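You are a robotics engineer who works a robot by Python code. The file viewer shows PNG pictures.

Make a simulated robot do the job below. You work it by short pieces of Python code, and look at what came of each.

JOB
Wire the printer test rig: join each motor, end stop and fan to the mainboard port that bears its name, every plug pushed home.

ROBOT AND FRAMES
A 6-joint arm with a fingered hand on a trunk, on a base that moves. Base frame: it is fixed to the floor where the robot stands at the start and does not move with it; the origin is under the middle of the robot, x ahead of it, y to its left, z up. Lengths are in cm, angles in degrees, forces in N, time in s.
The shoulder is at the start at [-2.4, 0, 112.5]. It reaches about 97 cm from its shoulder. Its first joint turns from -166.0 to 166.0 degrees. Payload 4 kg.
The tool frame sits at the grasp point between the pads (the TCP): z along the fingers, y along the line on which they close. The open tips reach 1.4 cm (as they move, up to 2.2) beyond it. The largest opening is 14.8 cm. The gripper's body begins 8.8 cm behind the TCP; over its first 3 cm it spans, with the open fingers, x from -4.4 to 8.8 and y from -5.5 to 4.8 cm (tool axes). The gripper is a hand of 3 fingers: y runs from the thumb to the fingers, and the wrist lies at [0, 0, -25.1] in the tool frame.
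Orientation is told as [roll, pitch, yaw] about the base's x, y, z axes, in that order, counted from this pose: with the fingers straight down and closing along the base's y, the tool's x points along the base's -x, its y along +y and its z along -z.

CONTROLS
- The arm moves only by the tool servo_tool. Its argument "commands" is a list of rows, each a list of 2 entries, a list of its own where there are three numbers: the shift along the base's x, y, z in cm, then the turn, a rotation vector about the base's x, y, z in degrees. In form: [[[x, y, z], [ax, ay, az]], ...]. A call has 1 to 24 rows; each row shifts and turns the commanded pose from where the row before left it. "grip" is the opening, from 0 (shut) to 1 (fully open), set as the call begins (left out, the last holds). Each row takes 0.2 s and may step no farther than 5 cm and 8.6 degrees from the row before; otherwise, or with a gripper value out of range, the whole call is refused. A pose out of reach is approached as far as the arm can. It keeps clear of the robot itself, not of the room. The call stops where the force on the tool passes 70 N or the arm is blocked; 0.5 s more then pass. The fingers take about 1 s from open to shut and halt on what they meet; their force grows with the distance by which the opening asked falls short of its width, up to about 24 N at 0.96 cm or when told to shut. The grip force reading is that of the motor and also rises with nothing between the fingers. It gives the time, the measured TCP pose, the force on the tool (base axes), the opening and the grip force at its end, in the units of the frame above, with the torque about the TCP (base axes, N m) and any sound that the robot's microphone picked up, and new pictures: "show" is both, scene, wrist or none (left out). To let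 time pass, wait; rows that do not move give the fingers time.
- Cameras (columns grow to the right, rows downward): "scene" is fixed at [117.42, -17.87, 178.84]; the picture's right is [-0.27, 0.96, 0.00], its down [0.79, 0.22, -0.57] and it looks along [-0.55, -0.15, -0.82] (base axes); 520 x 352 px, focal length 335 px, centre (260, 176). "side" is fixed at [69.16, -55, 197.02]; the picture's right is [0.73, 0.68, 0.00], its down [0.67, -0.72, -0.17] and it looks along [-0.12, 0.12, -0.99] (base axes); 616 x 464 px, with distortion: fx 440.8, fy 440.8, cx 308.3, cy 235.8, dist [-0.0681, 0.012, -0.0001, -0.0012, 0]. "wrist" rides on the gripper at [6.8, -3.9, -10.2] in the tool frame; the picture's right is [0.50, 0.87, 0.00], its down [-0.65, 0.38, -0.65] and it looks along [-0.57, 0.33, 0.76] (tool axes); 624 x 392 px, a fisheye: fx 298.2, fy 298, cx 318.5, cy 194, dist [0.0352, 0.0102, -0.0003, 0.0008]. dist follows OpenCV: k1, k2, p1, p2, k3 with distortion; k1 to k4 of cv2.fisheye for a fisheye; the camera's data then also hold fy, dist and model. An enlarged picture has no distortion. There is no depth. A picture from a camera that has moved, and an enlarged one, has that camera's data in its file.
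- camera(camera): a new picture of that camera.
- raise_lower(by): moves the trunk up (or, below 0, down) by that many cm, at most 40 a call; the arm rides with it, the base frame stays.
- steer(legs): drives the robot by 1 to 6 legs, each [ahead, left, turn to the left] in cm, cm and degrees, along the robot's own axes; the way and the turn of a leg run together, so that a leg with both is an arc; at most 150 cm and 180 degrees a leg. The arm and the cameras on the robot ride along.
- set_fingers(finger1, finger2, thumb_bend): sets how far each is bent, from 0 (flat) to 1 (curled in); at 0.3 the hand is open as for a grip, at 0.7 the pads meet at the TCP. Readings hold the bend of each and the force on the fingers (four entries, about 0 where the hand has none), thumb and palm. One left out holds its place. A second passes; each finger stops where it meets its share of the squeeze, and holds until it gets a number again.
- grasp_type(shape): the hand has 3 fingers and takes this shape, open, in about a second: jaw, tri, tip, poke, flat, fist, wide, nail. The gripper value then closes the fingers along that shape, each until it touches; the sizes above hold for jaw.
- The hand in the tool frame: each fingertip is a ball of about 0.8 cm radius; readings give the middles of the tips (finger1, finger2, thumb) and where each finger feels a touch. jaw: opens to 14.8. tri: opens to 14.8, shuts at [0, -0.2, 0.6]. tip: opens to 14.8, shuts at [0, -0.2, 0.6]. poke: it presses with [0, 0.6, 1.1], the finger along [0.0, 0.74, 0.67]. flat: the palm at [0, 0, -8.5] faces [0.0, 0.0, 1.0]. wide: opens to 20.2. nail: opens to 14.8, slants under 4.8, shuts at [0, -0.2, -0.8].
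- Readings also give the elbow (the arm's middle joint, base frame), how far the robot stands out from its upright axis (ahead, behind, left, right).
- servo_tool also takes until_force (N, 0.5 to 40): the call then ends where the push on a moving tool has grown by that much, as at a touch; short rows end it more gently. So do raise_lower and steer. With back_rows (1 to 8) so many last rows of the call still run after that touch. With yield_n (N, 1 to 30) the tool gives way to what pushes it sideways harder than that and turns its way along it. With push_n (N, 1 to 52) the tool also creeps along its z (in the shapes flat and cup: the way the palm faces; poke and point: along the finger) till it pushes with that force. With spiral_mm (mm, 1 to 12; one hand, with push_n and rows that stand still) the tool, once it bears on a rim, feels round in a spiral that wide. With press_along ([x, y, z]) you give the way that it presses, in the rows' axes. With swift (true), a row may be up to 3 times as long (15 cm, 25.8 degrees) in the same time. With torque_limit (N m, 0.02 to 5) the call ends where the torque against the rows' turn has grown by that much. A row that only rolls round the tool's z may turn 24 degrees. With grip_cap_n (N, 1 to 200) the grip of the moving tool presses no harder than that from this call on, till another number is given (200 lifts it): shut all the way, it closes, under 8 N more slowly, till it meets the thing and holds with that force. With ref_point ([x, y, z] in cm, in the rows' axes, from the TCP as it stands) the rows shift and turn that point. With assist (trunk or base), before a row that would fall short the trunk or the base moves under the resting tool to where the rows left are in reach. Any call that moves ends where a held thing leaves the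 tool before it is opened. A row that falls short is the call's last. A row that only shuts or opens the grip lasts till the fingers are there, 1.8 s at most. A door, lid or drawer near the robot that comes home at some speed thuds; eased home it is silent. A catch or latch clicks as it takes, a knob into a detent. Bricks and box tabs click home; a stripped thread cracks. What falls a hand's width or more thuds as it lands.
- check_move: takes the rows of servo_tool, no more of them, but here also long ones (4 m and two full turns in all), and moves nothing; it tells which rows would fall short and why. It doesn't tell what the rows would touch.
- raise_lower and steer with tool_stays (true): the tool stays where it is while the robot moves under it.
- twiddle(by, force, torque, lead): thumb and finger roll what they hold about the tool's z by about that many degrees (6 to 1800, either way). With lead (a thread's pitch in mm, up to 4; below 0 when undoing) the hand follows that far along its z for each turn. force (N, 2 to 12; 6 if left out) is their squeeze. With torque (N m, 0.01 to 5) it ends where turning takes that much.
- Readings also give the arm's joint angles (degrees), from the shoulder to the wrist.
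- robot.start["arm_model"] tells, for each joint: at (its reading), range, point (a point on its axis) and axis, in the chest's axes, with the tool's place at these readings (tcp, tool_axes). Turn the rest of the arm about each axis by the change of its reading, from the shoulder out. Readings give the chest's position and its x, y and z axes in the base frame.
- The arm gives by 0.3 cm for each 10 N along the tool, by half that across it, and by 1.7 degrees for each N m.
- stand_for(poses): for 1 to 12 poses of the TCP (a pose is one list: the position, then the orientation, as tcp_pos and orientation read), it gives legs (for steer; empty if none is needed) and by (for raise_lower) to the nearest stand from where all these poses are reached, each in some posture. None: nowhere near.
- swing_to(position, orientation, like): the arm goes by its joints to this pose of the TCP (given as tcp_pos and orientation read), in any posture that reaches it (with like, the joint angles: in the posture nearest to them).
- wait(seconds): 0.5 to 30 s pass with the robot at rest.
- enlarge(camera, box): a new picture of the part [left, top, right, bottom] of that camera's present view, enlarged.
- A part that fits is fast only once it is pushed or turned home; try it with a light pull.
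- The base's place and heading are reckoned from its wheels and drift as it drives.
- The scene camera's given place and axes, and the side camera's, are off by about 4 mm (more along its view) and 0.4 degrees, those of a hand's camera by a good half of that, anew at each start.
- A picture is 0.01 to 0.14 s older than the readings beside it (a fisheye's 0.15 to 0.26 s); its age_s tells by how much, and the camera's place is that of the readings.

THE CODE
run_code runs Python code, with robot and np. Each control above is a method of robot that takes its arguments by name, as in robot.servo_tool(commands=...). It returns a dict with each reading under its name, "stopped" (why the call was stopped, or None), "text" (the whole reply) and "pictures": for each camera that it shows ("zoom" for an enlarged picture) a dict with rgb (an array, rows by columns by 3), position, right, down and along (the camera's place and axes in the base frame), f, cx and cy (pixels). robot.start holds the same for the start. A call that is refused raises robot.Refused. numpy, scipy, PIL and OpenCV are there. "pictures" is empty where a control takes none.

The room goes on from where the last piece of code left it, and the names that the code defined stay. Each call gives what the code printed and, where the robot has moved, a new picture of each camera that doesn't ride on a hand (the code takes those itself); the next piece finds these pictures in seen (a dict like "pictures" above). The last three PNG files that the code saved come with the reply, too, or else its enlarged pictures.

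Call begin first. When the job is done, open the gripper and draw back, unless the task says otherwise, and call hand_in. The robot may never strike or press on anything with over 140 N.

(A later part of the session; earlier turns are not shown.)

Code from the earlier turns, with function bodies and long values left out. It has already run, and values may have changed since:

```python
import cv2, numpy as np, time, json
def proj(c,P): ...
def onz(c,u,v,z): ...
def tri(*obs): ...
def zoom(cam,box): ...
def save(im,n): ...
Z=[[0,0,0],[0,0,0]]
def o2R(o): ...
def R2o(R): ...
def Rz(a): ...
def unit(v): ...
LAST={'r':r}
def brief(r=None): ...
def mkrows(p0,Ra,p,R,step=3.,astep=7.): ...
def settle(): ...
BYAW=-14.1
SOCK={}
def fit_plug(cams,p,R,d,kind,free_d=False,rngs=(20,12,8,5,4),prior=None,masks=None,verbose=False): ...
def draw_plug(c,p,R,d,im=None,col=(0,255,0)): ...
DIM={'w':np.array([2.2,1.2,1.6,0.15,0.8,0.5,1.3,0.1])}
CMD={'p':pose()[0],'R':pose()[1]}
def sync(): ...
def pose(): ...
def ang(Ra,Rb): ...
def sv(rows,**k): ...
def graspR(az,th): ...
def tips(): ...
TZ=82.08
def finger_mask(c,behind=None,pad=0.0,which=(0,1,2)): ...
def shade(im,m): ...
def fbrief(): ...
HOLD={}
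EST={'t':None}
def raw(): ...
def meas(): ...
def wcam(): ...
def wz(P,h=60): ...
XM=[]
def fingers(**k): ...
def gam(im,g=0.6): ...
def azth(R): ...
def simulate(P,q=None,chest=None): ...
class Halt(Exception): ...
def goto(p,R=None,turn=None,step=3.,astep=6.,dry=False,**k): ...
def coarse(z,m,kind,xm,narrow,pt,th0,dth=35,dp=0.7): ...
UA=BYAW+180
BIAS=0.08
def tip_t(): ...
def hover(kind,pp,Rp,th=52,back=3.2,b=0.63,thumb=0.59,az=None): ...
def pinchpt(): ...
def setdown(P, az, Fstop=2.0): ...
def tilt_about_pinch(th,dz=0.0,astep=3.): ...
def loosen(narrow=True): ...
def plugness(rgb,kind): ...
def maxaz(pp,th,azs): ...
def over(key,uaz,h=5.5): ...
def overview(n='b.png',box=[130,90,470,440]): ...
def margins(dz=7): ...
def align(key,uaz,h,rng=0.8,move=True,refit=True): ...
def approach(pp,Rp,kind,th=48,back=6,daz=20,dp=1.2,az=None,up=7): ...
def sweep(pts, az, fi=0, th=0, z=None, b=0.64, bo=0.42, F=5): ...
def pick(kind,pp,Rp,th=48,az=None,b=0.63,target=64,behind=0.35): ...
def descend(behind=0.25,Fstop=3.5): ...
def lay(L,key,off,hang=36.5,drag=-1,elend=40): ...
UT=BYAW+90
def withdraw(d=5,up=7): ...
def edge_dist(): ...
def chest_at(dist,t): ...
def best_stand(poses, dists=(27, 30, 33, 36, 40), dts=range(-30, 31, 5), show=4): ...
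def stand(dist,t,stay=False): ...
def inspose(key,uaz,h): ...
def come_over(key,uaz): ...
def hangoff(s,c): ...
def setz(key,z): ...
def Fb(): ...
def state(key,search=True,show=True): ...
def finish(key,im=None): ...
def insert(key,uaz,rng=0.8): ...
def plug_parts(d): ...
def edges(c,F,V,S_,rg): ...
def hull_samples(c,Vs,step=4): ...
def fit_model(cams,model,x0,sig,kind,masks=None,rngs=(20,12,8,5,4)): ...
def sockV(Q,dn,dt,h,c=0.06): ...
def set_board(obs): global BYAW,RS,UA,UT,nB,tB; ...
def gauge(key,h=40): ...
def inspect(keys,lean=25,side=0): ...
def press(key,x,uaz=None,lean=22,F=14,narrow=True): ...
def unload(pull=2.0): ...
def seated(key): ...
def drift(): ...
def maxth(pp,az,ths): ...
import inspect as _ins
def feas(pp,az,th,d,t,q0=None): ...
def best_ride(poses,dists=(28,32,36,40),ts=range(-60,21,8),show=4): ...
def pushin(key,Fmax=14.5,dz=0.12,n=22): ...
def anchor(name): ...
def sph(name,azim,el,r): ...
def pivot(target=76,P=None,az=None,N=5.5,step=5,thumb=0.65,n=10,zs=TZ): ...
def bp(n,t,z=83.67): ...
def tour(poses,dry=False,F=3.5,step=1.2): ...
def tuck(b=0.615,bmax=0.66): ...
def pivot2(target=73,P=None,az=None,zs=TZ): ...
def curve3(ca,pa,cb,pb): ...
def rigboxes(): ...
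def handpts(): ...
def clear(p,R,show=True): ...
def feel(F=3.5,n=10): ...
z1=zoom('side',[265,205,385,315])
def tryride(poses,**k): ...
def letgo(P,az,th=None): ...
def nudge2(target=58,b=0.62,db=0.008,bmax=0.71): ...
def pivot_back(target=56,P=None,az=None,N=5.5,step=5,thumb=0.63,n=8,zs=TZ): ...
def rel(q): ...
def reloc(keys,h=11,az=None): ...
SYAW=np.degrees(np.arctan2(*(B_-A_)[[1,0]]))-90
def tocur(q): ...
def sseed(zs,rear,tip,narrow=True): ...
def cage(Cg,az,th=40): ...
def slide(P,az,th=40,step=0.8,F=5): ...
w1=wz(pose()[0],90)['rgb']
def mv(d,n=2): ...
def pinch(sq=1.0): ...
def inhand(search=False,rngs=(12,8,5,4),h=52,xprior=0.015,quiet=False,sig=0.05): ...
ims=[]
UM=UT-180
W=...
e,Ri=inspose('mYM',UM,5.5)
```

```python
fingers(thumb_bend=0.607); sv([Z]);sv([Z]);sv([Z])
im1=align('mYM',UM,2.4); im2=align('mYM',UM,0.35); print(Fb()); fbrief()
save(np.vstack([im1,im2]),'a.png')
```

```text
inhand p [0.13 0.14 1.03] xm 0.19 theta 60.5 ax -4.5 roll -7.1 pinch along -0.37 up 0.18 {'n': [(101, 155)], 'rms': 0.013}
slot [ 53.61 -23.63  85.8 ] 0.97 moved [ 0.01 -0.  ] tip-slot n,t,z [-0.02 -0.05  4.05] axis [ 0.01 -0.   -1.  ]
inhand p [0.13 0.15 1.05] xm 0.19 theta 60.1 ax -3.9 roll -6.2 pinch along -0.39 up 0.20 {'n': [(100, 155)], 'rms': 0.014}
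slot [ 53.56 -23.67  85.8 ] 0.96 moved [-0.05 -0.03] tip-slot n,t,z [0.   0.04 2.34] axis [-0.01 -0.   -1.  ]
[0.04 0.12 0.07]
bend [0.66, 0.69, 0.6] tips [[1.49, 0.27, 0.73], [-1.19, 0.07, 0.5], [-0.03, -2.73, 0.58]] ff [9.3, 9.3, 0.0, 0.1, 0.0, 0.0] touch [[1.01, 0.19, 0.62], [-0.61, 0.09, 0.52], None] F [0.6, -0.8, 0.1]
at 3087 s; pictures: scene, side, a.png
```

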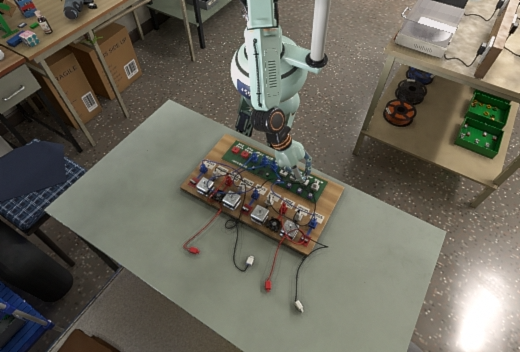

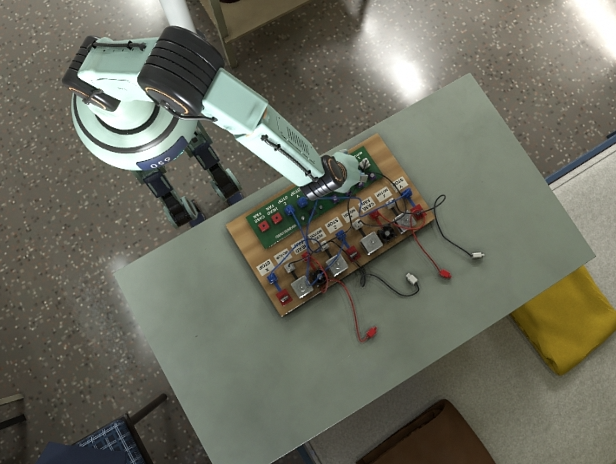

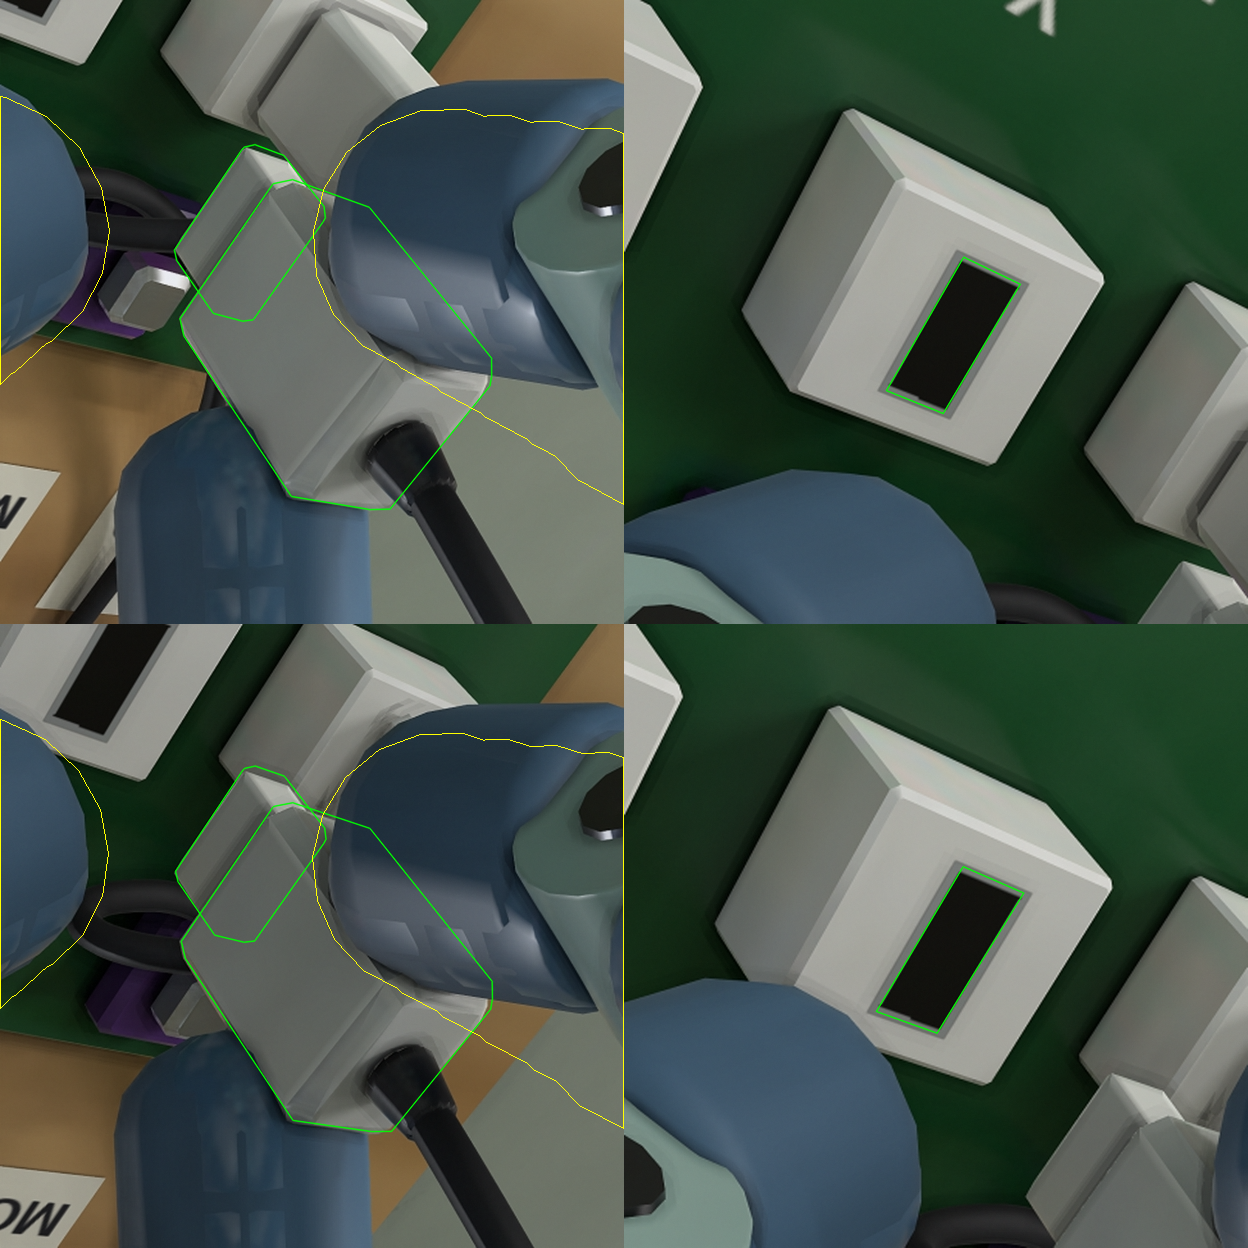

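```python
fingers(thumb_bend=0.63); fingers(thumb_bend=0.642); settle(); im,tilt,e=state('mYM',search=False); fbrief(); print(tips(), [rel(x) for x in tips()], rel(SOCK['mYM']), rel(SOCK['mZM']))
save(np.hstack([im,gam(wz(SOCK['mYM'],70)['rgb'],0.8)]),'a.png')
```

```text
tilt n,t [-2. -1.] tip [ 0.06 -0.01  0.37] pinch along -0.34 up 0.15 F [-0.4   0.02 -0.12] [(78, 154)]
bend [0.66, 0.69, 0.64] tips [[1.49, 0.27, 0.73], [-1.19, 0.07, 0.5], [-0.02, -1.85, 0.55]] ff [9.2, 9.3, 0.1, 0.0, 0.0, 0.0] touch [[1.02, 0.24, 0.58], [-0.58, 0.05, 0.46], None] F [-0.5, 0.8, 0.4]
[[ 52.21 -23.49  88.49]
 [ 54.78 -24.31  88.41]
 [ 53.24 -25.67  87.49]] [array([-13.8,  11.4]), array([-11.1,  11.4]), array([-12.2,   9.6])] [-12.5  11.6] [-12.5   7.8]
at 3089 s; pictures: scene, side, a.png
```

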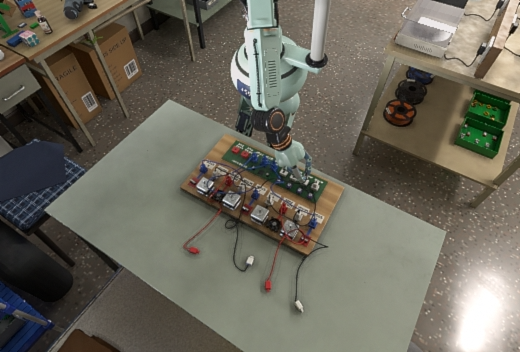

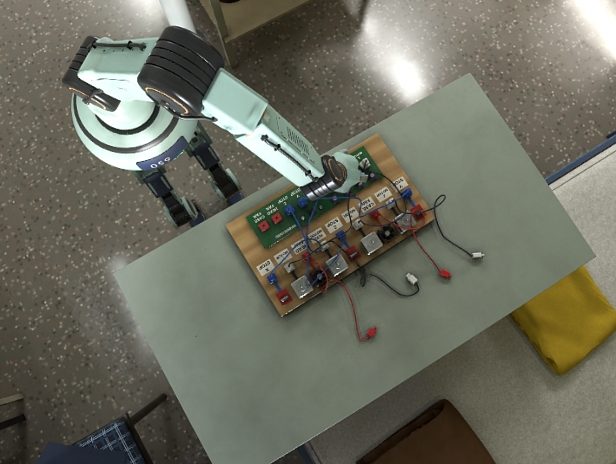

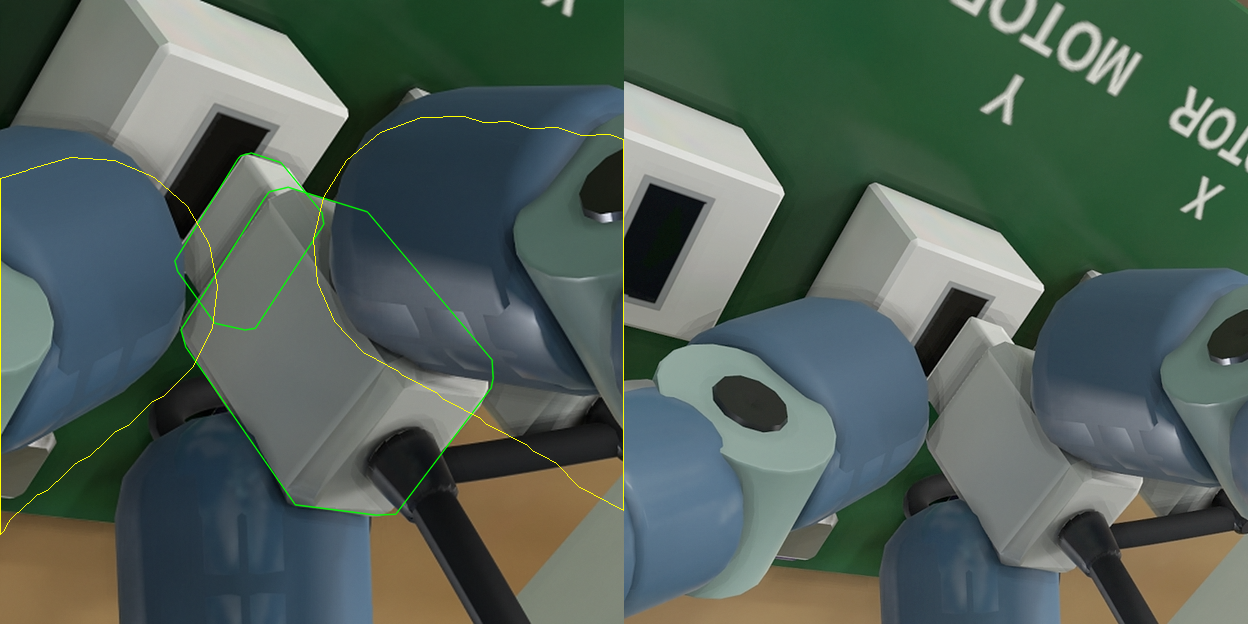

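```python
finish('mYM')
```

```text
0.34:-0.3(0.2,-0.0) 0.07:-0.2(-0.0,0.2) 0.03:0.3(-0.7,-0.2) -0.05:0.8(-0.1,0.0) -0.10:1.2(0.3,0.1) -0.37:2.4(0.1,0.3) -0.21:4.3(0.6,-0.4) -0.23:4.6(0.5,0.2) -0.51:7.1(0.8,-0.1)[-2,-6 d-0.40] -0.44:6.9(0.5,-0.4)[-5,-8 d-0.38] -0.43:8.0(0.9,-1.0)[-6,-9 d-0.41] -0.44:10.2(-0.2,-1.3)[-6,-7 d-0.55] -0.66:8.0(0.4,-1.4)[-7,-10 d-0.68] -0.82:8.0(0.3,-1.7)['heard: snap'] -0.84:8.6(0.3,-2.7) -0.87:10.9(-0.2,-2.6) -0.92:13.4(-0.3,-2.4)T2 -0.95:16.4(-0.7,-0.9)T3 -0.95:17.2(-0.1,-2.6)T4 -1.07:18.5(0.3,-1.6)T9 -1.07:21.6(0.5,0.8)T10
pull 17.7 12.3 9.4 5.6 4.9 2.8 2.8 0.8 0.6 -2.2
mYM gap 0.01 tilt -0.1 1.8 shift [ 0.08 -0.02 -0.09] [(346, 362)] 0.008
seated mYM 14
at 3119 s; pictures: scene, side, a.png
```

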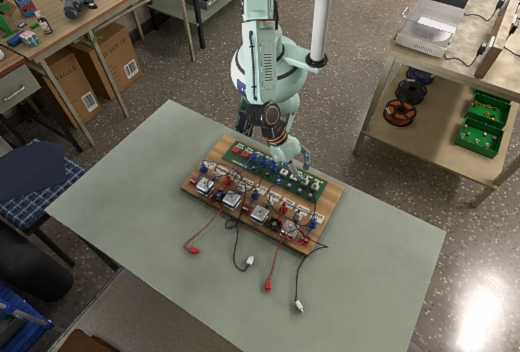

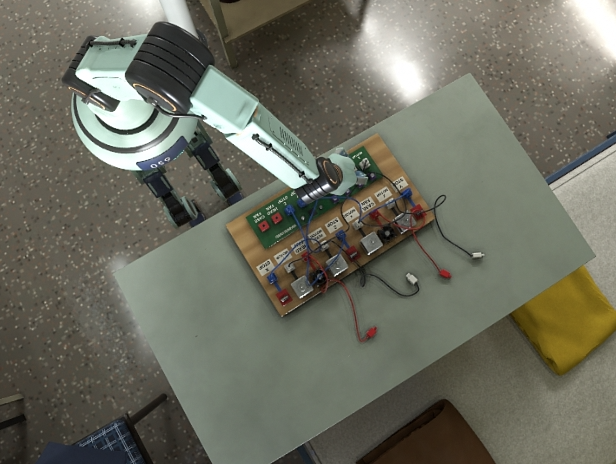

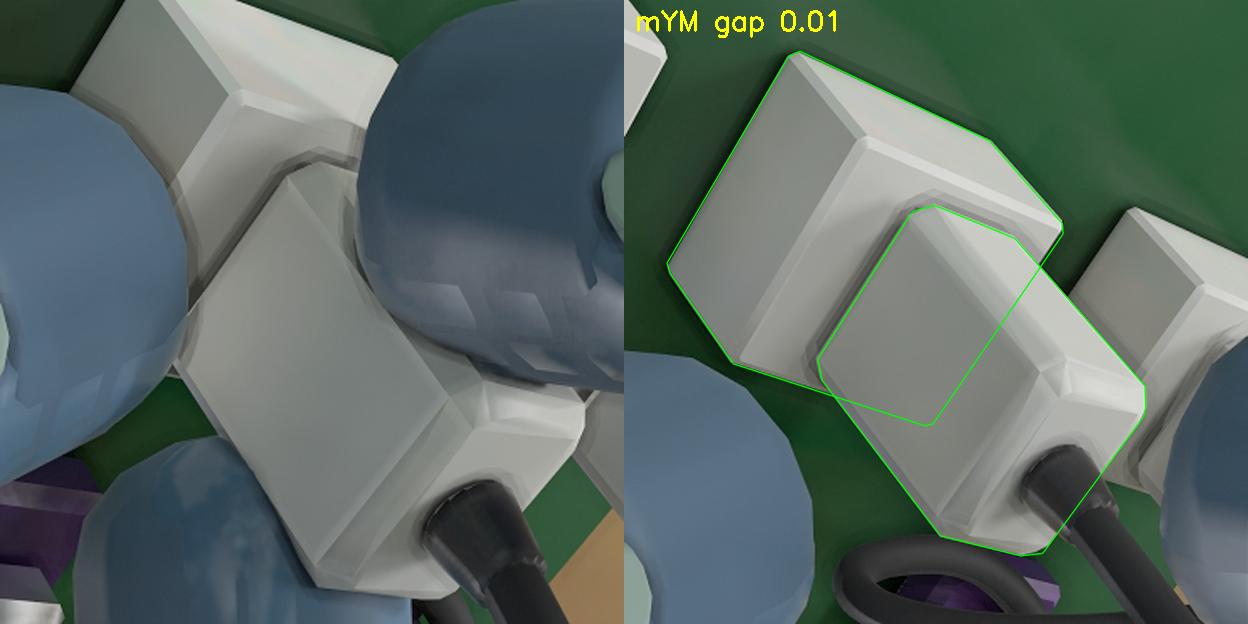

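```python
fingers(thumb_bend=0.58); withdraw(); brief(); print(edge_dist(), rel(pose()[0]), pose()[0], azth(pose()[1]))
overview('b.png',[230,130,500,380]); save(zoom('scene',[165,150,345,320])['rgb'],'c.png')
```

```text
t 3125.5 p [53.31, -28.43, 101.8] o [29.9, 3.7, -11.6] F [-0.2, 0.2, 1.2] T [0.03, 0.0, -0.03] w 3.27 ff 0.0 q [-28.7, 22.2, 0.0, 101.8, 35.9, 46.5, -91.5]   []
(29.14131, -47.13852999999999) [-11.3   7.1] [ 53.27 -28.35 101.9 ] (np.float64(258.3425860132637), np.float64(-29.963121208304774))
at 3125 s; pictures: scene, side, b.png, c.png
```

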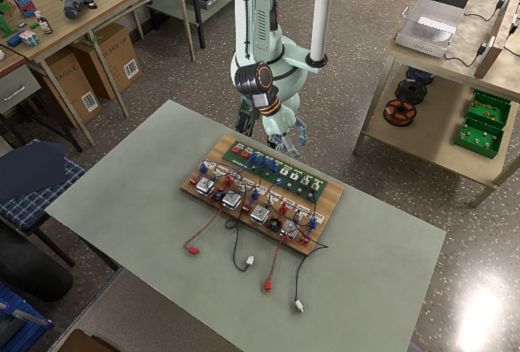

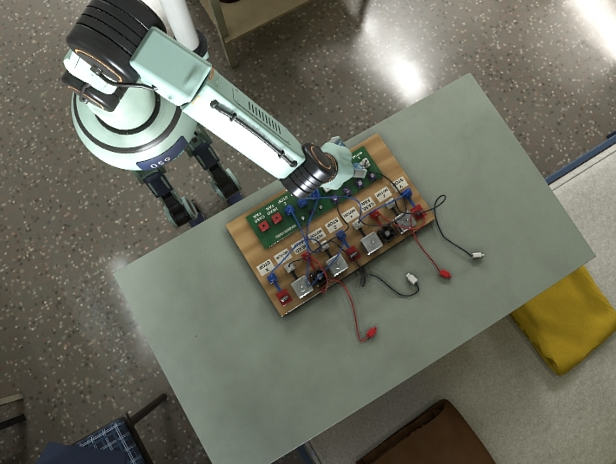

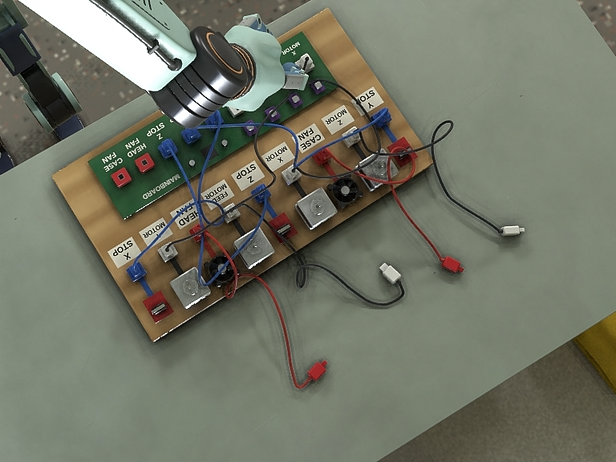

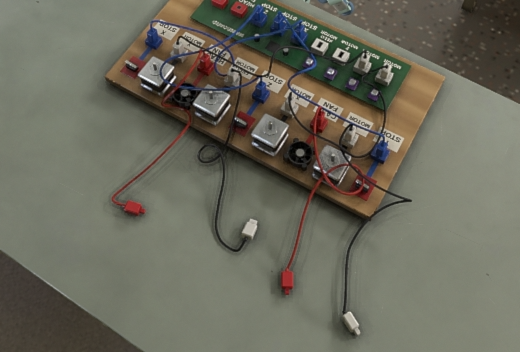

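```python
zs=zoom('side',[280,220,440,350]); save(zs['rgb'],'b.png'); zc=zoom('scene',[175,165,275,275]); save(zc['rgb'],'c.png'); print(zs['rgb'].shape,zc['rgb'].shape)
```

```text
(462, 616, 3) (352, 520, 3)
at 3125 s; pictures: b.png, c.png
```

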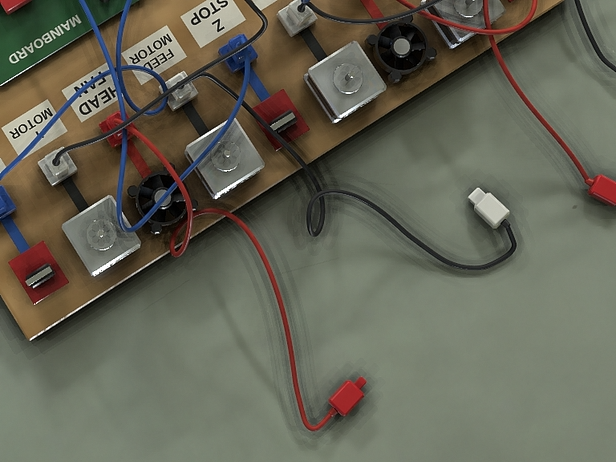

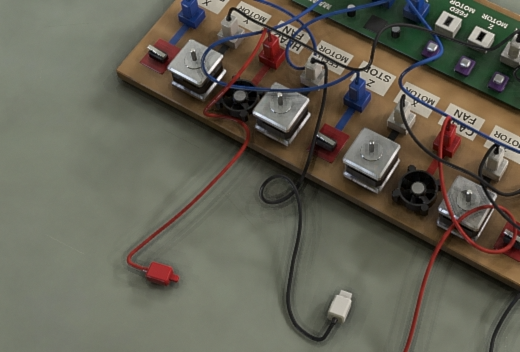

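```python
curve3(zs,[(205,212),(235,217),(258,245),(275,290),(288,345),(297,400),(305,424),(318,428),(330,415),(348,397)],zc,[(215,113),(235,120),(247,130),(243,148),(215,178),(180,212),(145,243),(130,257),(133,265),(146,270),(160,273),(178,279)])
print()
curve3(zs,[(270,135),(305,170),(322,200),(316,234),(310,205),(335,192),(375,210),(420,245),(460,267),(495,262),(512,245),(505,225)],zc,[(322,70),(322,110),(312,160),(298,188),(280,201),(263,192),(272,179),(290,182),(299,200),(297,240),(288,285),(295,320),(315,337),(330,330),(336,318)])
print(drift(),BYAW,SYAW,UA,UT,UM)
```

```text
(205, 212) n 9.1 t -7.5 z 83.5 [0.01, 0.01]
(235, 217) n 10.6 t -6.1 z 87.1 [0.01, 0.01]
(258, 245) n 13.1 t -6.3 z 93.1 [0.01, 0.01]
(275, 290) n 16.4 t -6.0 z 85.5 [0.02, 0.02]
(288, 345) n 20.3 t -7.1 z 84.1 [0.05, 0.05]
(297, 400) n 24.6 t -7.9 z 77.0 [0.01, 0.01]
(305, 424) n 26.0 t -8.5 z 80.6 [0.0, 0.0]
(318, 428) n 26.4 t -8.1 z 84.0 [0.01, 0.01]
(330, 415) n 26.2 t -6.7 z 82.2 [0.0, 0.0]
(348, 397) n 25.7 t -5.0 z 82.6 [0.0, 0.0]

(270, 135) n 6.6 t -0.6 z 84.1 [0.03, 0.03]
(305, 170) n 10.0 t 0.4 z 83.7 [0.04, 0.04]
(322, 200) n 12.5 t 1.0 z 79.3 [0.01, 0.01]
(316, 234) n 14.6 t 0.8 z 68.5 [0.01, 0.01]
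(310, 205) n 12.4 t -0.7 z 84.8 [0.0, 0.0]
(335, 192) n 12.5 t 1.2 z 85.2 [0.01, 0.01]
(375, 210) n 14.9 t 2.0 z 91.7 [0.01, 0.01]
(420, 245) n 18.2 t 2.7 z 95.6 [0.01, 0.01]
(460, 267) n 21.8 t 7.4 z 80.3 [0.02, 0.02]
(495, 262) n 22.0 t 7.6 z 90.2 [0.0, 0.0]
(512, 245) n 20.6 t 6.2 z 102.5 [0.0, 0.0]
(505, 225) n 19.3 t 6.3 z 103.4 [0.0, 0.0]
[ 0.34 -3.52  0.  ] -17.8115409961022 -14.603447092070056 162.1884590038978 72.1884590038978 -107.8115409961022
at 3125 s; pictures: none, as the robot has not moved
```

```python
pn=np.array([0,0.8,0.6])
def fk(n,t,az,th=40,z=0.9): R=graspR(az,th); return (bp(n,t,TZ+z)-R@pn,R)
print(rel(np.r_[LAST['r']['robot x, y, heading'][:2],0]))
poses=[fk(18,-6.5,-30,30,12),fk(18,-6.5,-30),fk(22,-12,-50),fk(23,-22,-65),fk(22,-30,-75),fk(22,-30,-75,57),fk(4,-36,-115,-30,3),fk(4,-36,-115,-10,3)]
print(tryride(poses,dists=(28,32),ts=range(-63,-20,8)))
for p in poses[1:6]: clear(*p)
```

```text
[-50.8 -28.8]
Traceback (most recent call last):
  File "code192", line 2, in tryride
    try: return best_ride(poses,**k)
                ~~~~~~~~~^^^^^^^^^^^
  File "code143", line 9, in best_ride
    qe,m,j,e=simulate(path(*a,*b,tn,6,12),q,ch)
             ~~~~~~~~^^^^^^^^^^^^^^^^^^^^^^^^^^
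  File "code50", line 24, in simulate
    q2,e=ik(p,R,q,chest); jump=max(jump,np.abs(q2-q).max()); q=q2; err=max(err,e)
         ~~^^^^^^^^^^^^^
  File "code50", line 6, in ik
    pc,Rc,pts,axs=fk(q,chest); e=np.r_[(p-pc)/30,Rot.from_matrix(R@Rc.T).as_rotvec()]
                  ~~^^^^^^^^^
TypeError: fk() missing 1 required positional argument: 'az'
at 3125 s; pictures: none, as the robot has not moved
```

```python
import linecache
exec(''.join(linecache.cache['code6'][2][30:40]))
print(fk(LAST['r']['joint angles'])[0],raw()[0])
def fpose(n,t,az,th=40,z=0.9): R=graspR(az,th); return (bp(n,t,TZ+z)-R@np.array([0,0.8,0.6]),R)
poses=[fpose(18,-6.5,-30,30,12),fpose(18,-6.5,-30),fpose(22,-12,-50),fpose(23,-22,-65),fpose(22,-30,-75),fpose(22,-30,-75,57),fpose(4,-36,-115,-30,3),fpose(4,-36,-115,-10,3)]
print(tryride(poses,dists=(28,32),ts=range(-63,-20,8)))
for p in poses[1:6]: clear(*p)
```

```text
[ 53.12 -28.41 101.85] [ 53.31 -28.43 101.8 ]
(np.float64(45.4), 28, -55, 42, 19, [-31.0, 59.0, 0.0, 67.0, -67.0, 32.0, -84.0], [5.0, 40.0, 0.0, 92.0, 17.0, 40.0, -101.0])
(np.float64(45.3), 32, -47.1, 31, 22, [-23.0, 59.0, 0.0, 66.0, -65.0, 27.0, -91.0], [12.0, 47.0, 0.0, 78.0, 15.0, 49.0, -105.0])
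(np.float64(45.2), 32, -47, 31, 22, [-23.0, 59.0, 0.0, 67.0, -65.0, 27.0, -91.0], [12.0, 47.0, 0.0, 78.0, 15.0, 49.0, -105.0])
(np.float64(44.7), 28, -47, 41, 26, [-25.0, 54.0, 0.0, 78.0, -78.0, 26.0, -76.0], [13.0, 42.0, 0.0, 89.0, 17.0, 44.0, -108.0])
(28, -55)
[(0.7, 'motordFM', [0, 3.6, -8.8]), (1.2, 'shaftdFM', [0, 3.6, -11.2])]
[(4.6, 'wood', [4.7, 2.3, -4.3]), (4.9, 'wood', [4.2, 2.1, -6.5])]
[(5.4, 'wood', [4.7, 2.3, -4.3]), (5.7, 'wood', [4.2, 2.1, -6.5])]
[(5.8, 'wood', [4.2, 2.1, -6.5]), (5.9, 'wood', [4.7, 2.3, -4.3])]
[(4.0, 'wood', [3.2, 2.2, -8.8]), (4.0, 'motordYM', [0, 0, -17])]
at 3125 s; pictures: none, as the robot has not moved
```

```python
p0,R0=pose()
fingers(finger1=0.6,finger2=0.6,thumb_bend=0.56)
tour([(p0+[0,0,4],graspR(-85,0)),fpose(8,-6.5,-50,25,22),fpose(19,-6.5,-32,32,10)],dry=True)
tour([(p0+[0,0,4],graspR(-85,0)),fpose(8,-6.5,-50,25,22),fpose(19,-6.5,-32,32,10)],step=2.5); settle(); brief()
w1=wcam(); z1=wz(bp(20,-6.5,TZ+0.3),110); save(np.hstack([z1['rgb']]),'a.png'); save(w1['rgb'],'b.png')
```

```text
[ 53. -28. 106.] [-42.  25.   0.  86.  -6.  64. -68.] 48 8 0.0
[ 68. -48. 105.] [ -29.   32.    0.   77.  -31.   56. -104.] 48 4 0.0
[ 78. -51.  93.] [ -23.   50.    0.   65.  -37.   37. -117.] 55 3 0.0
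Traceback (most recent call last):
  File "code244", line 4, in <module>
    tour([(p0+[0,0,4],graspR(-85,0)),fpose(8,-6.5,-50,25,22),fpose(19,-6.5,-32,32,10)],step=2.5); settle(); brief()
    ~~~~^^^^^^^^^^^^^^^^^^^^^^^^^^^^^^^^^^^^^^^^^^^^^^^^^^^^^^^^^^^^^^^^^^^^^^^^^^^^^^^^^^^^^^^^
  File "code146", line 31, in tour
    for b in poses: goto(*b,turn=0,step=step,astep=5,until_force=F)
                    ~~~~^^^^^^^^^^^^^^^^^^^^^^^^^^^^^^^^^^^^^^^^^^^
  File "code50", line 45, in goto
    if np.linalg.norm(raw()[0]-p)>1.0 or ang(raw()[1],R)>3: raise Halt('fell short '+r['text'])
                                                            ^^^^^^^^^^^^^^^^^^^^^^^^^^^^^^^^^^^
Halt: fell short clock: 3128.4
tcp_pos: [53.22, -28.4, 105.93]
orientation: [0.1, 0.1, 4.9]
contact_force: [0.4, -0.3, -0.5]
wrist_torque: [0.0, 0.01, 0.01]
gripper_width: 3.73
finger_force: 0.0
shape: fingers
bend: [0.6, 0.6, 0.56]
finger forces: [0.1, 0.1, 0.0, 0.1, 0.0, 0.0]
fingertips: [[2.37, 1.3, 0.57], [-2.38, 1.33, 0.61], [-0.01, -3.44, 0.63]]
joint angles: [-42.5, 24.5, 0.0, 85.8, -5.6, 64.2, -68.1]
elbow: [24.03, -42.79, 142.97]
joints allow a turn about the tool's z of: [240.0, -100.0]
trunk travel left (down, up): [-27.4, 4.3]
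robot x, y, heading: [4.73, -50.41, -17.9]
stands out: [44.9, 27.9, 41.4, 26.0]
chest position: [-0.25, -48.58, 112.7]
chest axes: [[0.9435, -0.3032, -0.1336], [0.3059, 0.9521, 0.0], [0.1272, -0.0408, 0.991]]
stops so far: 1
at 3128 s; pictures: scene, side
```

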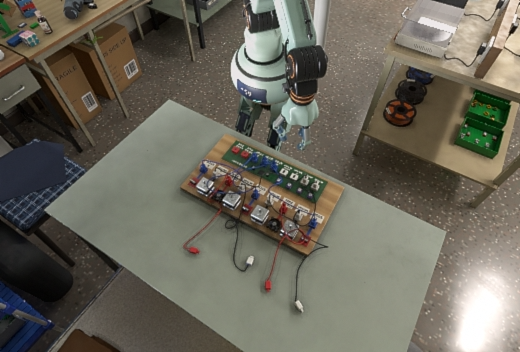

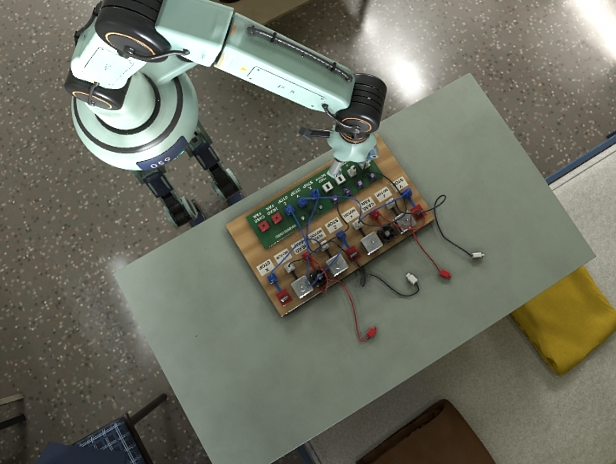

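```python
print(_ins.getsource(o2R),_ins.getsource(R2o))
import types,dis
G=set()
def names(co):
    for i in dis.get_instructions(co):
        if i.opname=='LOAD_GLOBAL': G.add(i.argval)
    for c in co.co_consts:
        if isinstance(c,types.CodeType): names(c)
for k,v in list(globals().items()):
    if isinstance(v,types.FunctionType) and v.__code__.co_filename.startswith('code'): names(v.__code__)
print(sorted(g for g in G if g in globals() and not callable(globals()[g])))
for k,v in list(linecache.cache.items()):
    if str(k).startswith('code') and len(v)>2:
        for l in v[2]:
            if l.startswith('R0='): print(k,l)
```

```text
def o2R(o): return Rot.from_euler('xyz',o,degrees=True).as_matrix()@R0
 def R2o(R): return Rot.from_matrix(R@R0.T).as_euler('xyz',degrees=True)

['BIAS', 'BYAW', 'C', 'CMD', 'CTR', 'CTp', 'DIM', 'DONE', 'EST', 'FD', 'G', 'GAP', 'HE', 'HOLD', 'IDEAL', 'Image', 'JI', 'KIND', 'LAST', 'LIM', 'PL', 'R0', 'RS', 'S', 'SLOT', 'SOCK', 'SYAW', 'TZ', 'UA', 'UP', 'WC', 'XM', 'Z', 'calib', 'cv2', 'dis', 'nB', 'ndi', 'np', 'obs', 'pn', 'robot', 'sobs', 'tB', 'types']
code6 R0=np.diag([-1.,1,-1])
at 3128 s; pictures: none, as the robot has not moved
```

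```python
R0=np.diag([-1.,1,-1]); EST['t']=None; sync(); print(azth(pose()[1]),pose()[0], ang(pose()[1],graspR(-85,0)))
CMD['R']=graspR(-85,0)
tour([fpose(8,-6.5,-50,25,22),fpose(19,-6.5,-32,32,10)],dry=True)
assert ang(raw()[1],graspR(-85,0))<1
sync()
tour([fpose(8,-6.5,-50,25,22),fpose(19,-6.5,-32,32,10)],step=2.5); settle(); brief()
w1=wcam(); z1=wz(bp(20,-6.5,TZ+0.3),110); save(np.hstack([z1['rgb']]),'a.png'); save(w1['rgb'],'b.png')
```

```text
(np.float64(-85.1), np.float64(-0.10000015230859391)) [ 53.22 -28.4  105.93] 0.17325543476925803
[ 68. -48. 105.] [ -29.   32.    0.   77.  -31.   56. -104.] 48 4 0.0
[ 78. -51.  93.] [ -23.   50.    0.   65.  -37.   37. -117.] 55 3 0.0
t 3145.9 p [78.08, -50.8, 93.07] o [-32.3, 0.1, 58.1] F [0.5, 0.1, 0.0] T [-0.01, -0.02, 0.0] w 3.73 ff 0.0 q [-23.2, 49.5, 0.0, 66.2, -38.3, 36.4, -116.4]   []
at 3146 s; pictures: scene, side, a.png, b.png
```

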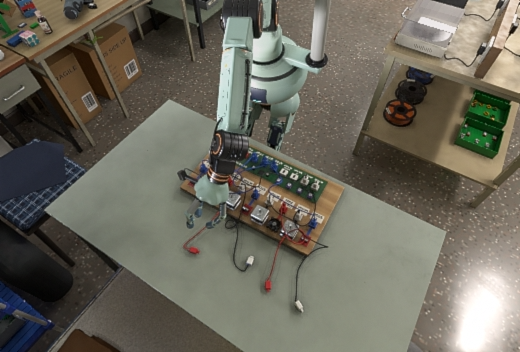

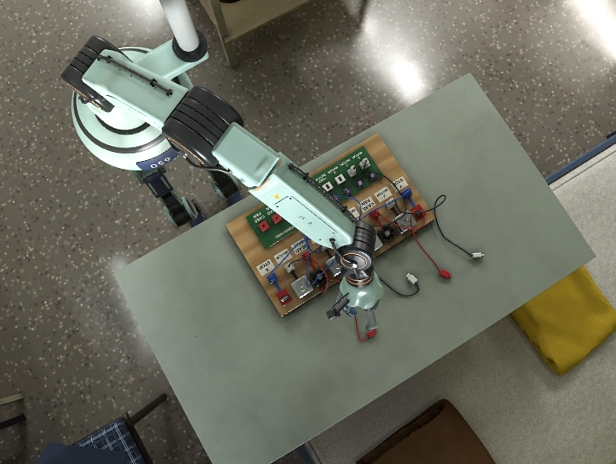

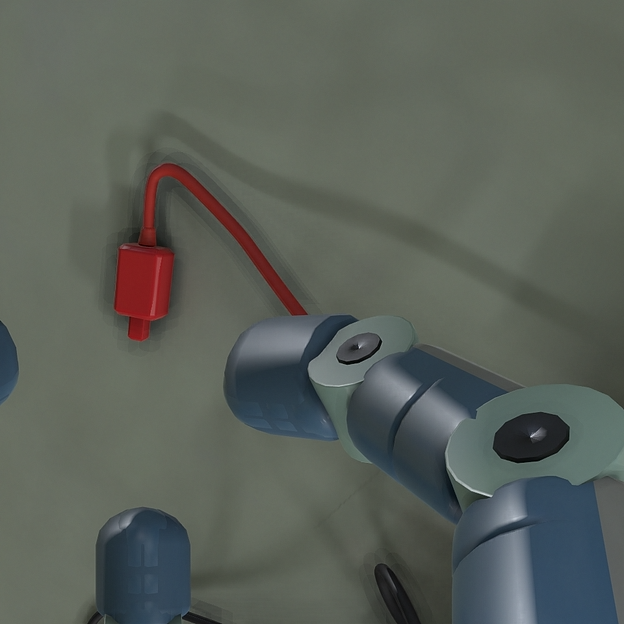

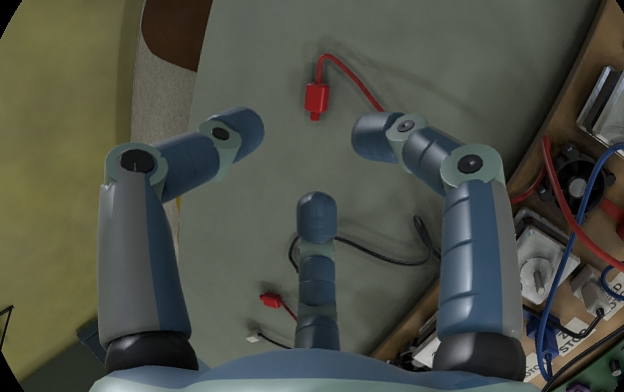

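```python
def camcur(c):
    d=dict(c); Rr=Rz(BYAW-SYAW); d['position']=tocur(c['position'])
    for k in ('right','down','along'): d[k]=Rr@np.array(c[k])
    return d
def curve4(ca,pa,cb,pb):
    pb=np.array(pb,float); s=np.linspace(0,len(pb)-1,300); B=np.c_[np.interp(s,range(len(pb)),pb[:,0]),np.interp(s,range(len(pb)),pb[:,1])]; out=[]
    for a in pa:
        best=min((tri((ca,*a),(cb,*b)) for b in B),key=lambda x:x[1][0]); out.append(best[0])
        print(a,rel(best[0]),'h %.1f'%(best[0][2]-TZ),best[1])
    return out
zsc=camcur(zs)
q=curve4(z1,[(300,313),(275,280),(245,240),(215,205),(185,178)],zsc,[(258,245),(275,290),(288,345),(297,400),(303,420)])
t_=tri((z1,145,283),(zsc,348,397)); print(rel(t_[0]),t_[0][2]-TZ,t_[1])
t_=tri((z1,165,170),(zsc,312,428)); print(rel(t_[0]),t_[0][2]-TZ,t_[1])
```

```text
(300, 313) [19.7 -8.2] h 1.4 [0.0, 0.0]
(275, 280) [20.8 -8.6] h 1.1 [0.0, 0.0]
(245, 240) [22.3 -9.2] h 0.7 [0.0, 0.0]
(215, 205) [23.6 -9.7] h 0.5 [0.0, 0.0]
(185, 178) [ 24.7 -10.1] h 0.8 [0.02, 0.02]
[25.2 -6.5] -0.0938150225059502 [0.11, 0.11]
[25.5 -9.9] 0.3928260508902923 [0.12, 0.12]
at 3146 s; pictures: none, as the robot has not moved
```

```python
a_=onz(z1,145,283,TZ+0.8); b_=onz(zsc,348,397,TZ+0.8); print(rel(a_),rel(b_),a_-b_)
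zsc['position']=zsc['position']+(a_-b_)
q=curve4(z1,[(300,313),(275,280),(245,240),(215,205),(185,178)],zsc,[(258,245),(275,290),(288,345),(297,400),(303,420)])
for u in [(300,313),(275,280),(245,240),(215,205),(185,178)]: print(rel(onz(z1,*u,TZ+0.2)),rel(onz(z1,*u,TZ+1.2)))
for u in [(235,217),(258,245),(275,290),(288,345),(297,400)]: print(rel(onz(zsc,*u,TZ+1.2)))
```

```text
[24.9 -6.8] [25.  -6.4] [-0.29 -0.29  0.  ]
(300, 313) [19.2 -8.7] h 3.8 [0.01, 0.01]
(275, 280) [20.2 -9.1] h 3.5 [0.01, 0.01]
(245, 240) [21.5 -9.6] h 3.0 [0.0, 0.0]
(215, 205) [ 22.6 -10.1] h 3.1 [0.0, 0.0]
(185, 178) [ 23.6 -10.4] h 3.4 [0.0, 0.0]
[19.9 -7.9] [19.7 -8.1]
[21.1 -8.4] [20.8 -8.6]
[22.4 -9.1] [22.1 -9.3]
[23.7 -9.7] [23.3 -9.8]
[ 24.9 -10. ] [ 24.5 -10.2]
[ 9.7 -6.7]
[12.3 -6.4]
[15.7 -7.1]
[19.5 -8.5]
[ 23. -10.]
at 3146 s; pictures: none, as the robot has not moved
```

```python
print(clear(*fpose(21.4,-8.8,-42,36)))
goto(*fpose(21.4,-8.8,-42,36,5.0),step=1.5,until_force=3); settle()
z2=wz(bp(21.4,-8.8,TZ+0.6),90); im=z2['rgb'].copy()
for h in (0.2,0.9,1.6):
    u=proj(z2,[bp(21.4,-8.8,TZ+h)])[0]; cv2.circle(im,(int(u[0]),int(u[1])),4,(0,255,0),1)
save(im,'a.png')
```

```text
[(4.6, 'wood', [4.7, 2.3, -4.3]), (4.6, 'motordFM', [0, 3.6, -11.2])]
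4.6
at 3149 s; pictures: scene, side, a.png
```

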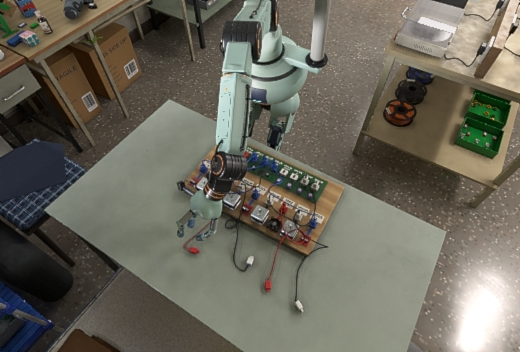

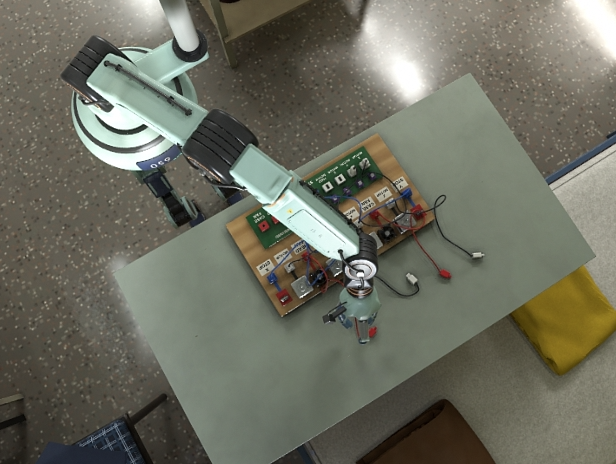

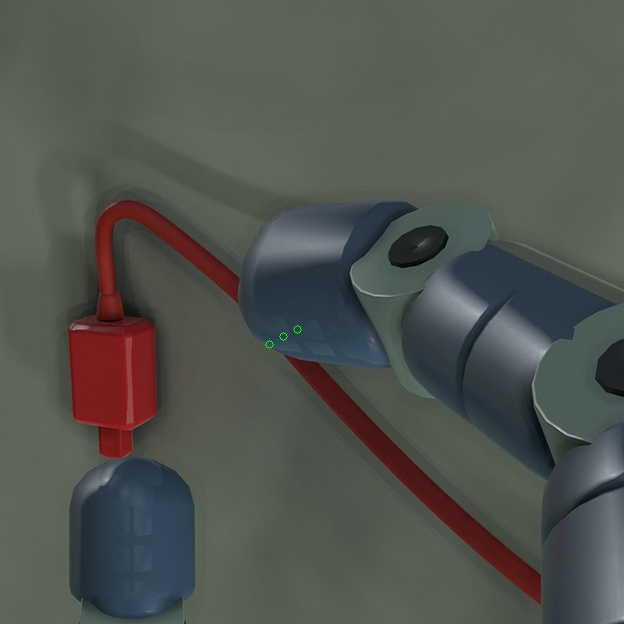

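```python
cage(bp(21.4,-8.8),-42,th=38); save(wz(meas()[0],80)['rgb'],'a.png')
```

```text
feel 83.06:0.2 82.94:1.7 [1.0, 1.2] [[1.62, 1.45, 1.46], [-1.62, 1.52, 1.44], None]
feel 82.97:0.1 82.95:1.1 [1.4, 0.0] [[1.17, 1.19, 1.6], None, None]
feel 83.00:0.5 82.98:1.7 [0.0, 2.1] [None, [-0.86, 0.91, 1.58], None]
feel 82.88:1.0 [1.0, 0.5] [[0.5, 0.78, 1.5], [-0.48, 0.77, 1.48], None]
bend [0.69, 0.69, 0.56] tips [[0.9, 0.53, 0.63], [-0.87, 0.5, 0.57], [-0.01, -3.44, 0.63]] ff [1.0, 0.5, 0.0, 0.0, 0.0, 0.0] touch [[0.5, 0.78, 1.5], [-0.48, 0.77, 1.48], None] F [0.3, 0.4, 1.2]
at 3164 s; pictures: scene, side, a.png
```

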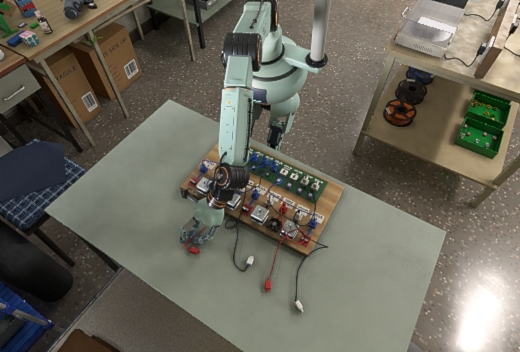

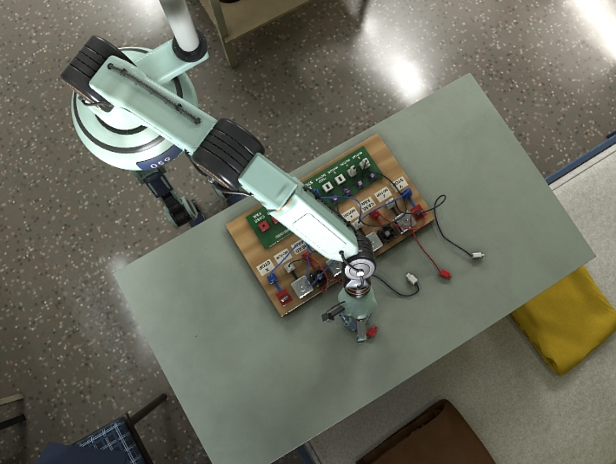

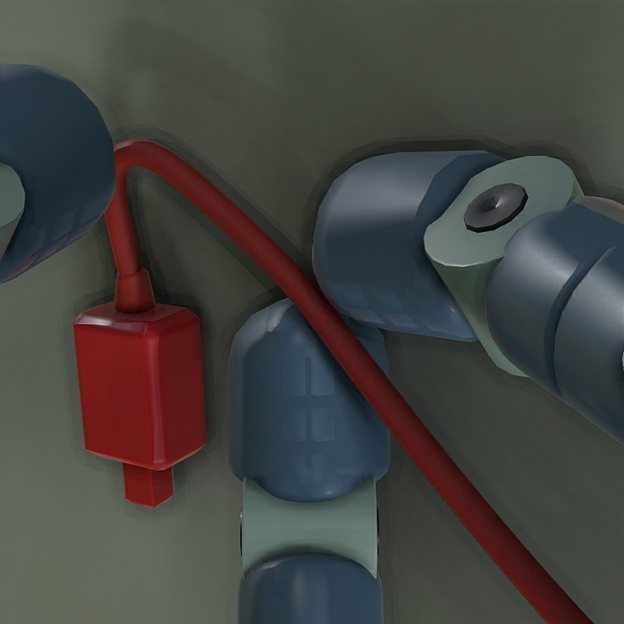

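```python
slide(bp(24.5,-15),-60,th=40); i1=wz(meas()[0],90)['rgb']; slide(bp(25,-22),-70,th=40); i2=wz(meas()[0],90)['rgb']; save(np.hstack([i1,i2]),'a.png'); save(zoom('scene',[130,150,280,290])['rgb'],'c.png')
```

```text
Traceback (most recent call last):
  File "code251", line 1, in <module>
    slide(bp(24.5,-15),-60,th=40); i1=wz(meas()[0],90)['rgb']; slide(bp(25,-22),-70,th=40); i2=wz(meas()[0],90)['rgb']; save(np.hstack([i1,i2]),'a.png'); save(zoom('scene',[130,150,280,290])['rgb'],'c.png')
    ~~~~~^^^^^^^^^^^^^^^^^^^^^^^^
  File "code219", line 15, in slide
    p,R=pose(); r=sv(mkrows(p,R,a+[0,0,dz]-b@pn,b,2,6)+[Z,Z]); f=np.array(r['mean force']); ff=max(r['finger forces'][:2])
                                                                          ~^^^^^^^^^^^^^^
KeyError: 'mean force'
at 3165 s; pictures: scene, side
```

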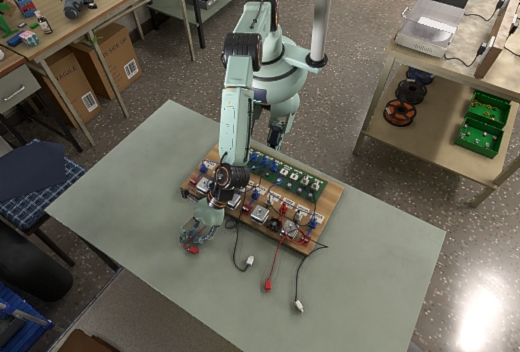

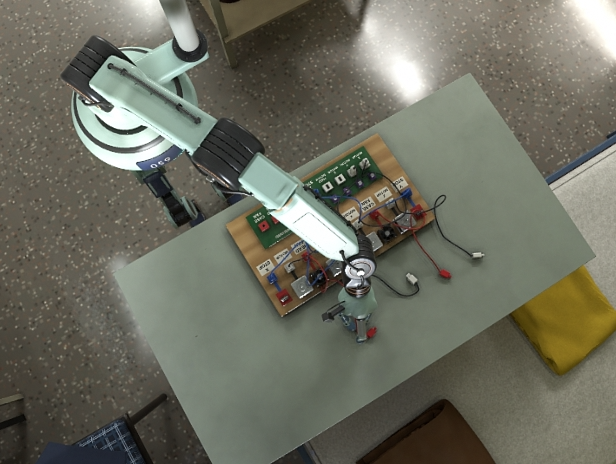

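```python
print(LAST['r']['text']); print(pose()[0],raw()[0]); print(Z)
```

```text
clock: 3164.7
tcp_pos: [79.89, -53.75, 83.68]
orientation: [-38.1, 0.3, 47.5]
contact_force: [-0.3, 0.4, 0.5]
wrist_torque: [0.0, -0.01, -0.01]
gripper_width: 2.54
finger_force: 0.1
shape: fingers
bend: [0.69, 0.69, 0.56]
finger forces: [0.7, 0.0, 0.0, 0.1, 0.0, 0.0]
fingertips: [[0.87, 0.64, 0.61], [-0.87, 0.5, 0.57], [-0.01, -3.44, 0.63]]
touch: [[0.55, 0.87, 1.45], -, -]
joint angles: [-22.8, 63.0, 0.0, 57.5, -54.8, 37.4, -92.8]
elbow: [39.18, -46.75, 121.22]
joints allow a turn about the tool's z of: [260.0, -80.0]
trunk travel left (down, up): [-27.4, 4.3]
robot x, y, heading: [4.73, -50.41, -17.9]
stands out: [76.4, 27.9, 35.9, 26.0]
chest position: [-0.25, -48.57, 112.7]
chest axes: [[0.9435, -0.3032, -0.1336], [0.3059, 0.9521, -0.0002], [0.1273, -0.0407, 0.991]]
stops so far: 1
stopped in row 2: the held thing left the tool; the commanded pose is now the measured one
[ 79.89 -53.75  83.68] [ 79.89 -53.75  83.68]
[[0, 0, 0], [0, 0, 0]]
at 3165 s; pictures: none, as the robot has not moved
```

```python
def slide(P,az,th=40,step=0.8,F=5):
    p,R=pose(); pn=pinchpt(); P0=p+R@pn; a0=azth(R)[0]; da=(az-a0+180)%360-180; t0=azth(R)[1]
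    n=int(np.ceil(max(np.linalg.norm(P[:2]-P0[:2])/step,abs(da)/3))); dz=0; log=[]
    Q=[(np.r_[P0[:2]+(P[:2]-P0[:2])*s,P0[2]],graspR(a0+da*s,t0+(th-t0)*s)) for s in np.arange(1,n+1)/n]
    q,m,j,e=simulate([(a-b@pn,b) for a,b in Q])
    if m<2 or e>0.01: raise Halt('slide %s'%[q,m,j,e])
    for a,b in Q:
        p,R=pose(); r=sv(mkrows(p,R,a+[0,0,dz]-b@pn,b,2,6)+[Z,Z])
        if r['stopped']:
            log.append('[%s]'%r['stopped'][:30])
            if 'held' not in r['stopped']: break
            r=settle()
        f=np.array(r.get('mean force',r['contact_force']))
        dz+=np.clip((f[2]-0.8)*0.04,-0.03,0.1); log.append('%.1f/%.1f'%(np.hypot(*f[:2]),f[2]))
        if np.hypot(*f[:2])>F+f[2]: print('pull'); break
    print(' '.join(log))
i0=wz(meas()[0],90)['rgb']
slide(bp(24.5,-15),-60,th=40); i1=wz(meas()[0],90)['rgb']; save(np.hstack([i0,i1]),'a.png'); fbrief()
```

```text
0.2/0.2 0.3/0.3 0.4/0.1 0.1/0.7 0.2/1.6 0.6/1.9 0.5/0.4 0.3/-0.0 0.2/0.7
bend [0.69, 0.69, 0.56] tips [[0.79, 0.45, 0.61], [-0.93, 0.53, 0.56], [-0.01, -3.44, 0.63]] ff [0.3, 0.1, 0.1, 0.0, 0.1, 0.1] touch None F [0.4, 0.0, 0.3]
at 3173 s; pictures: scene, side, a.png
```

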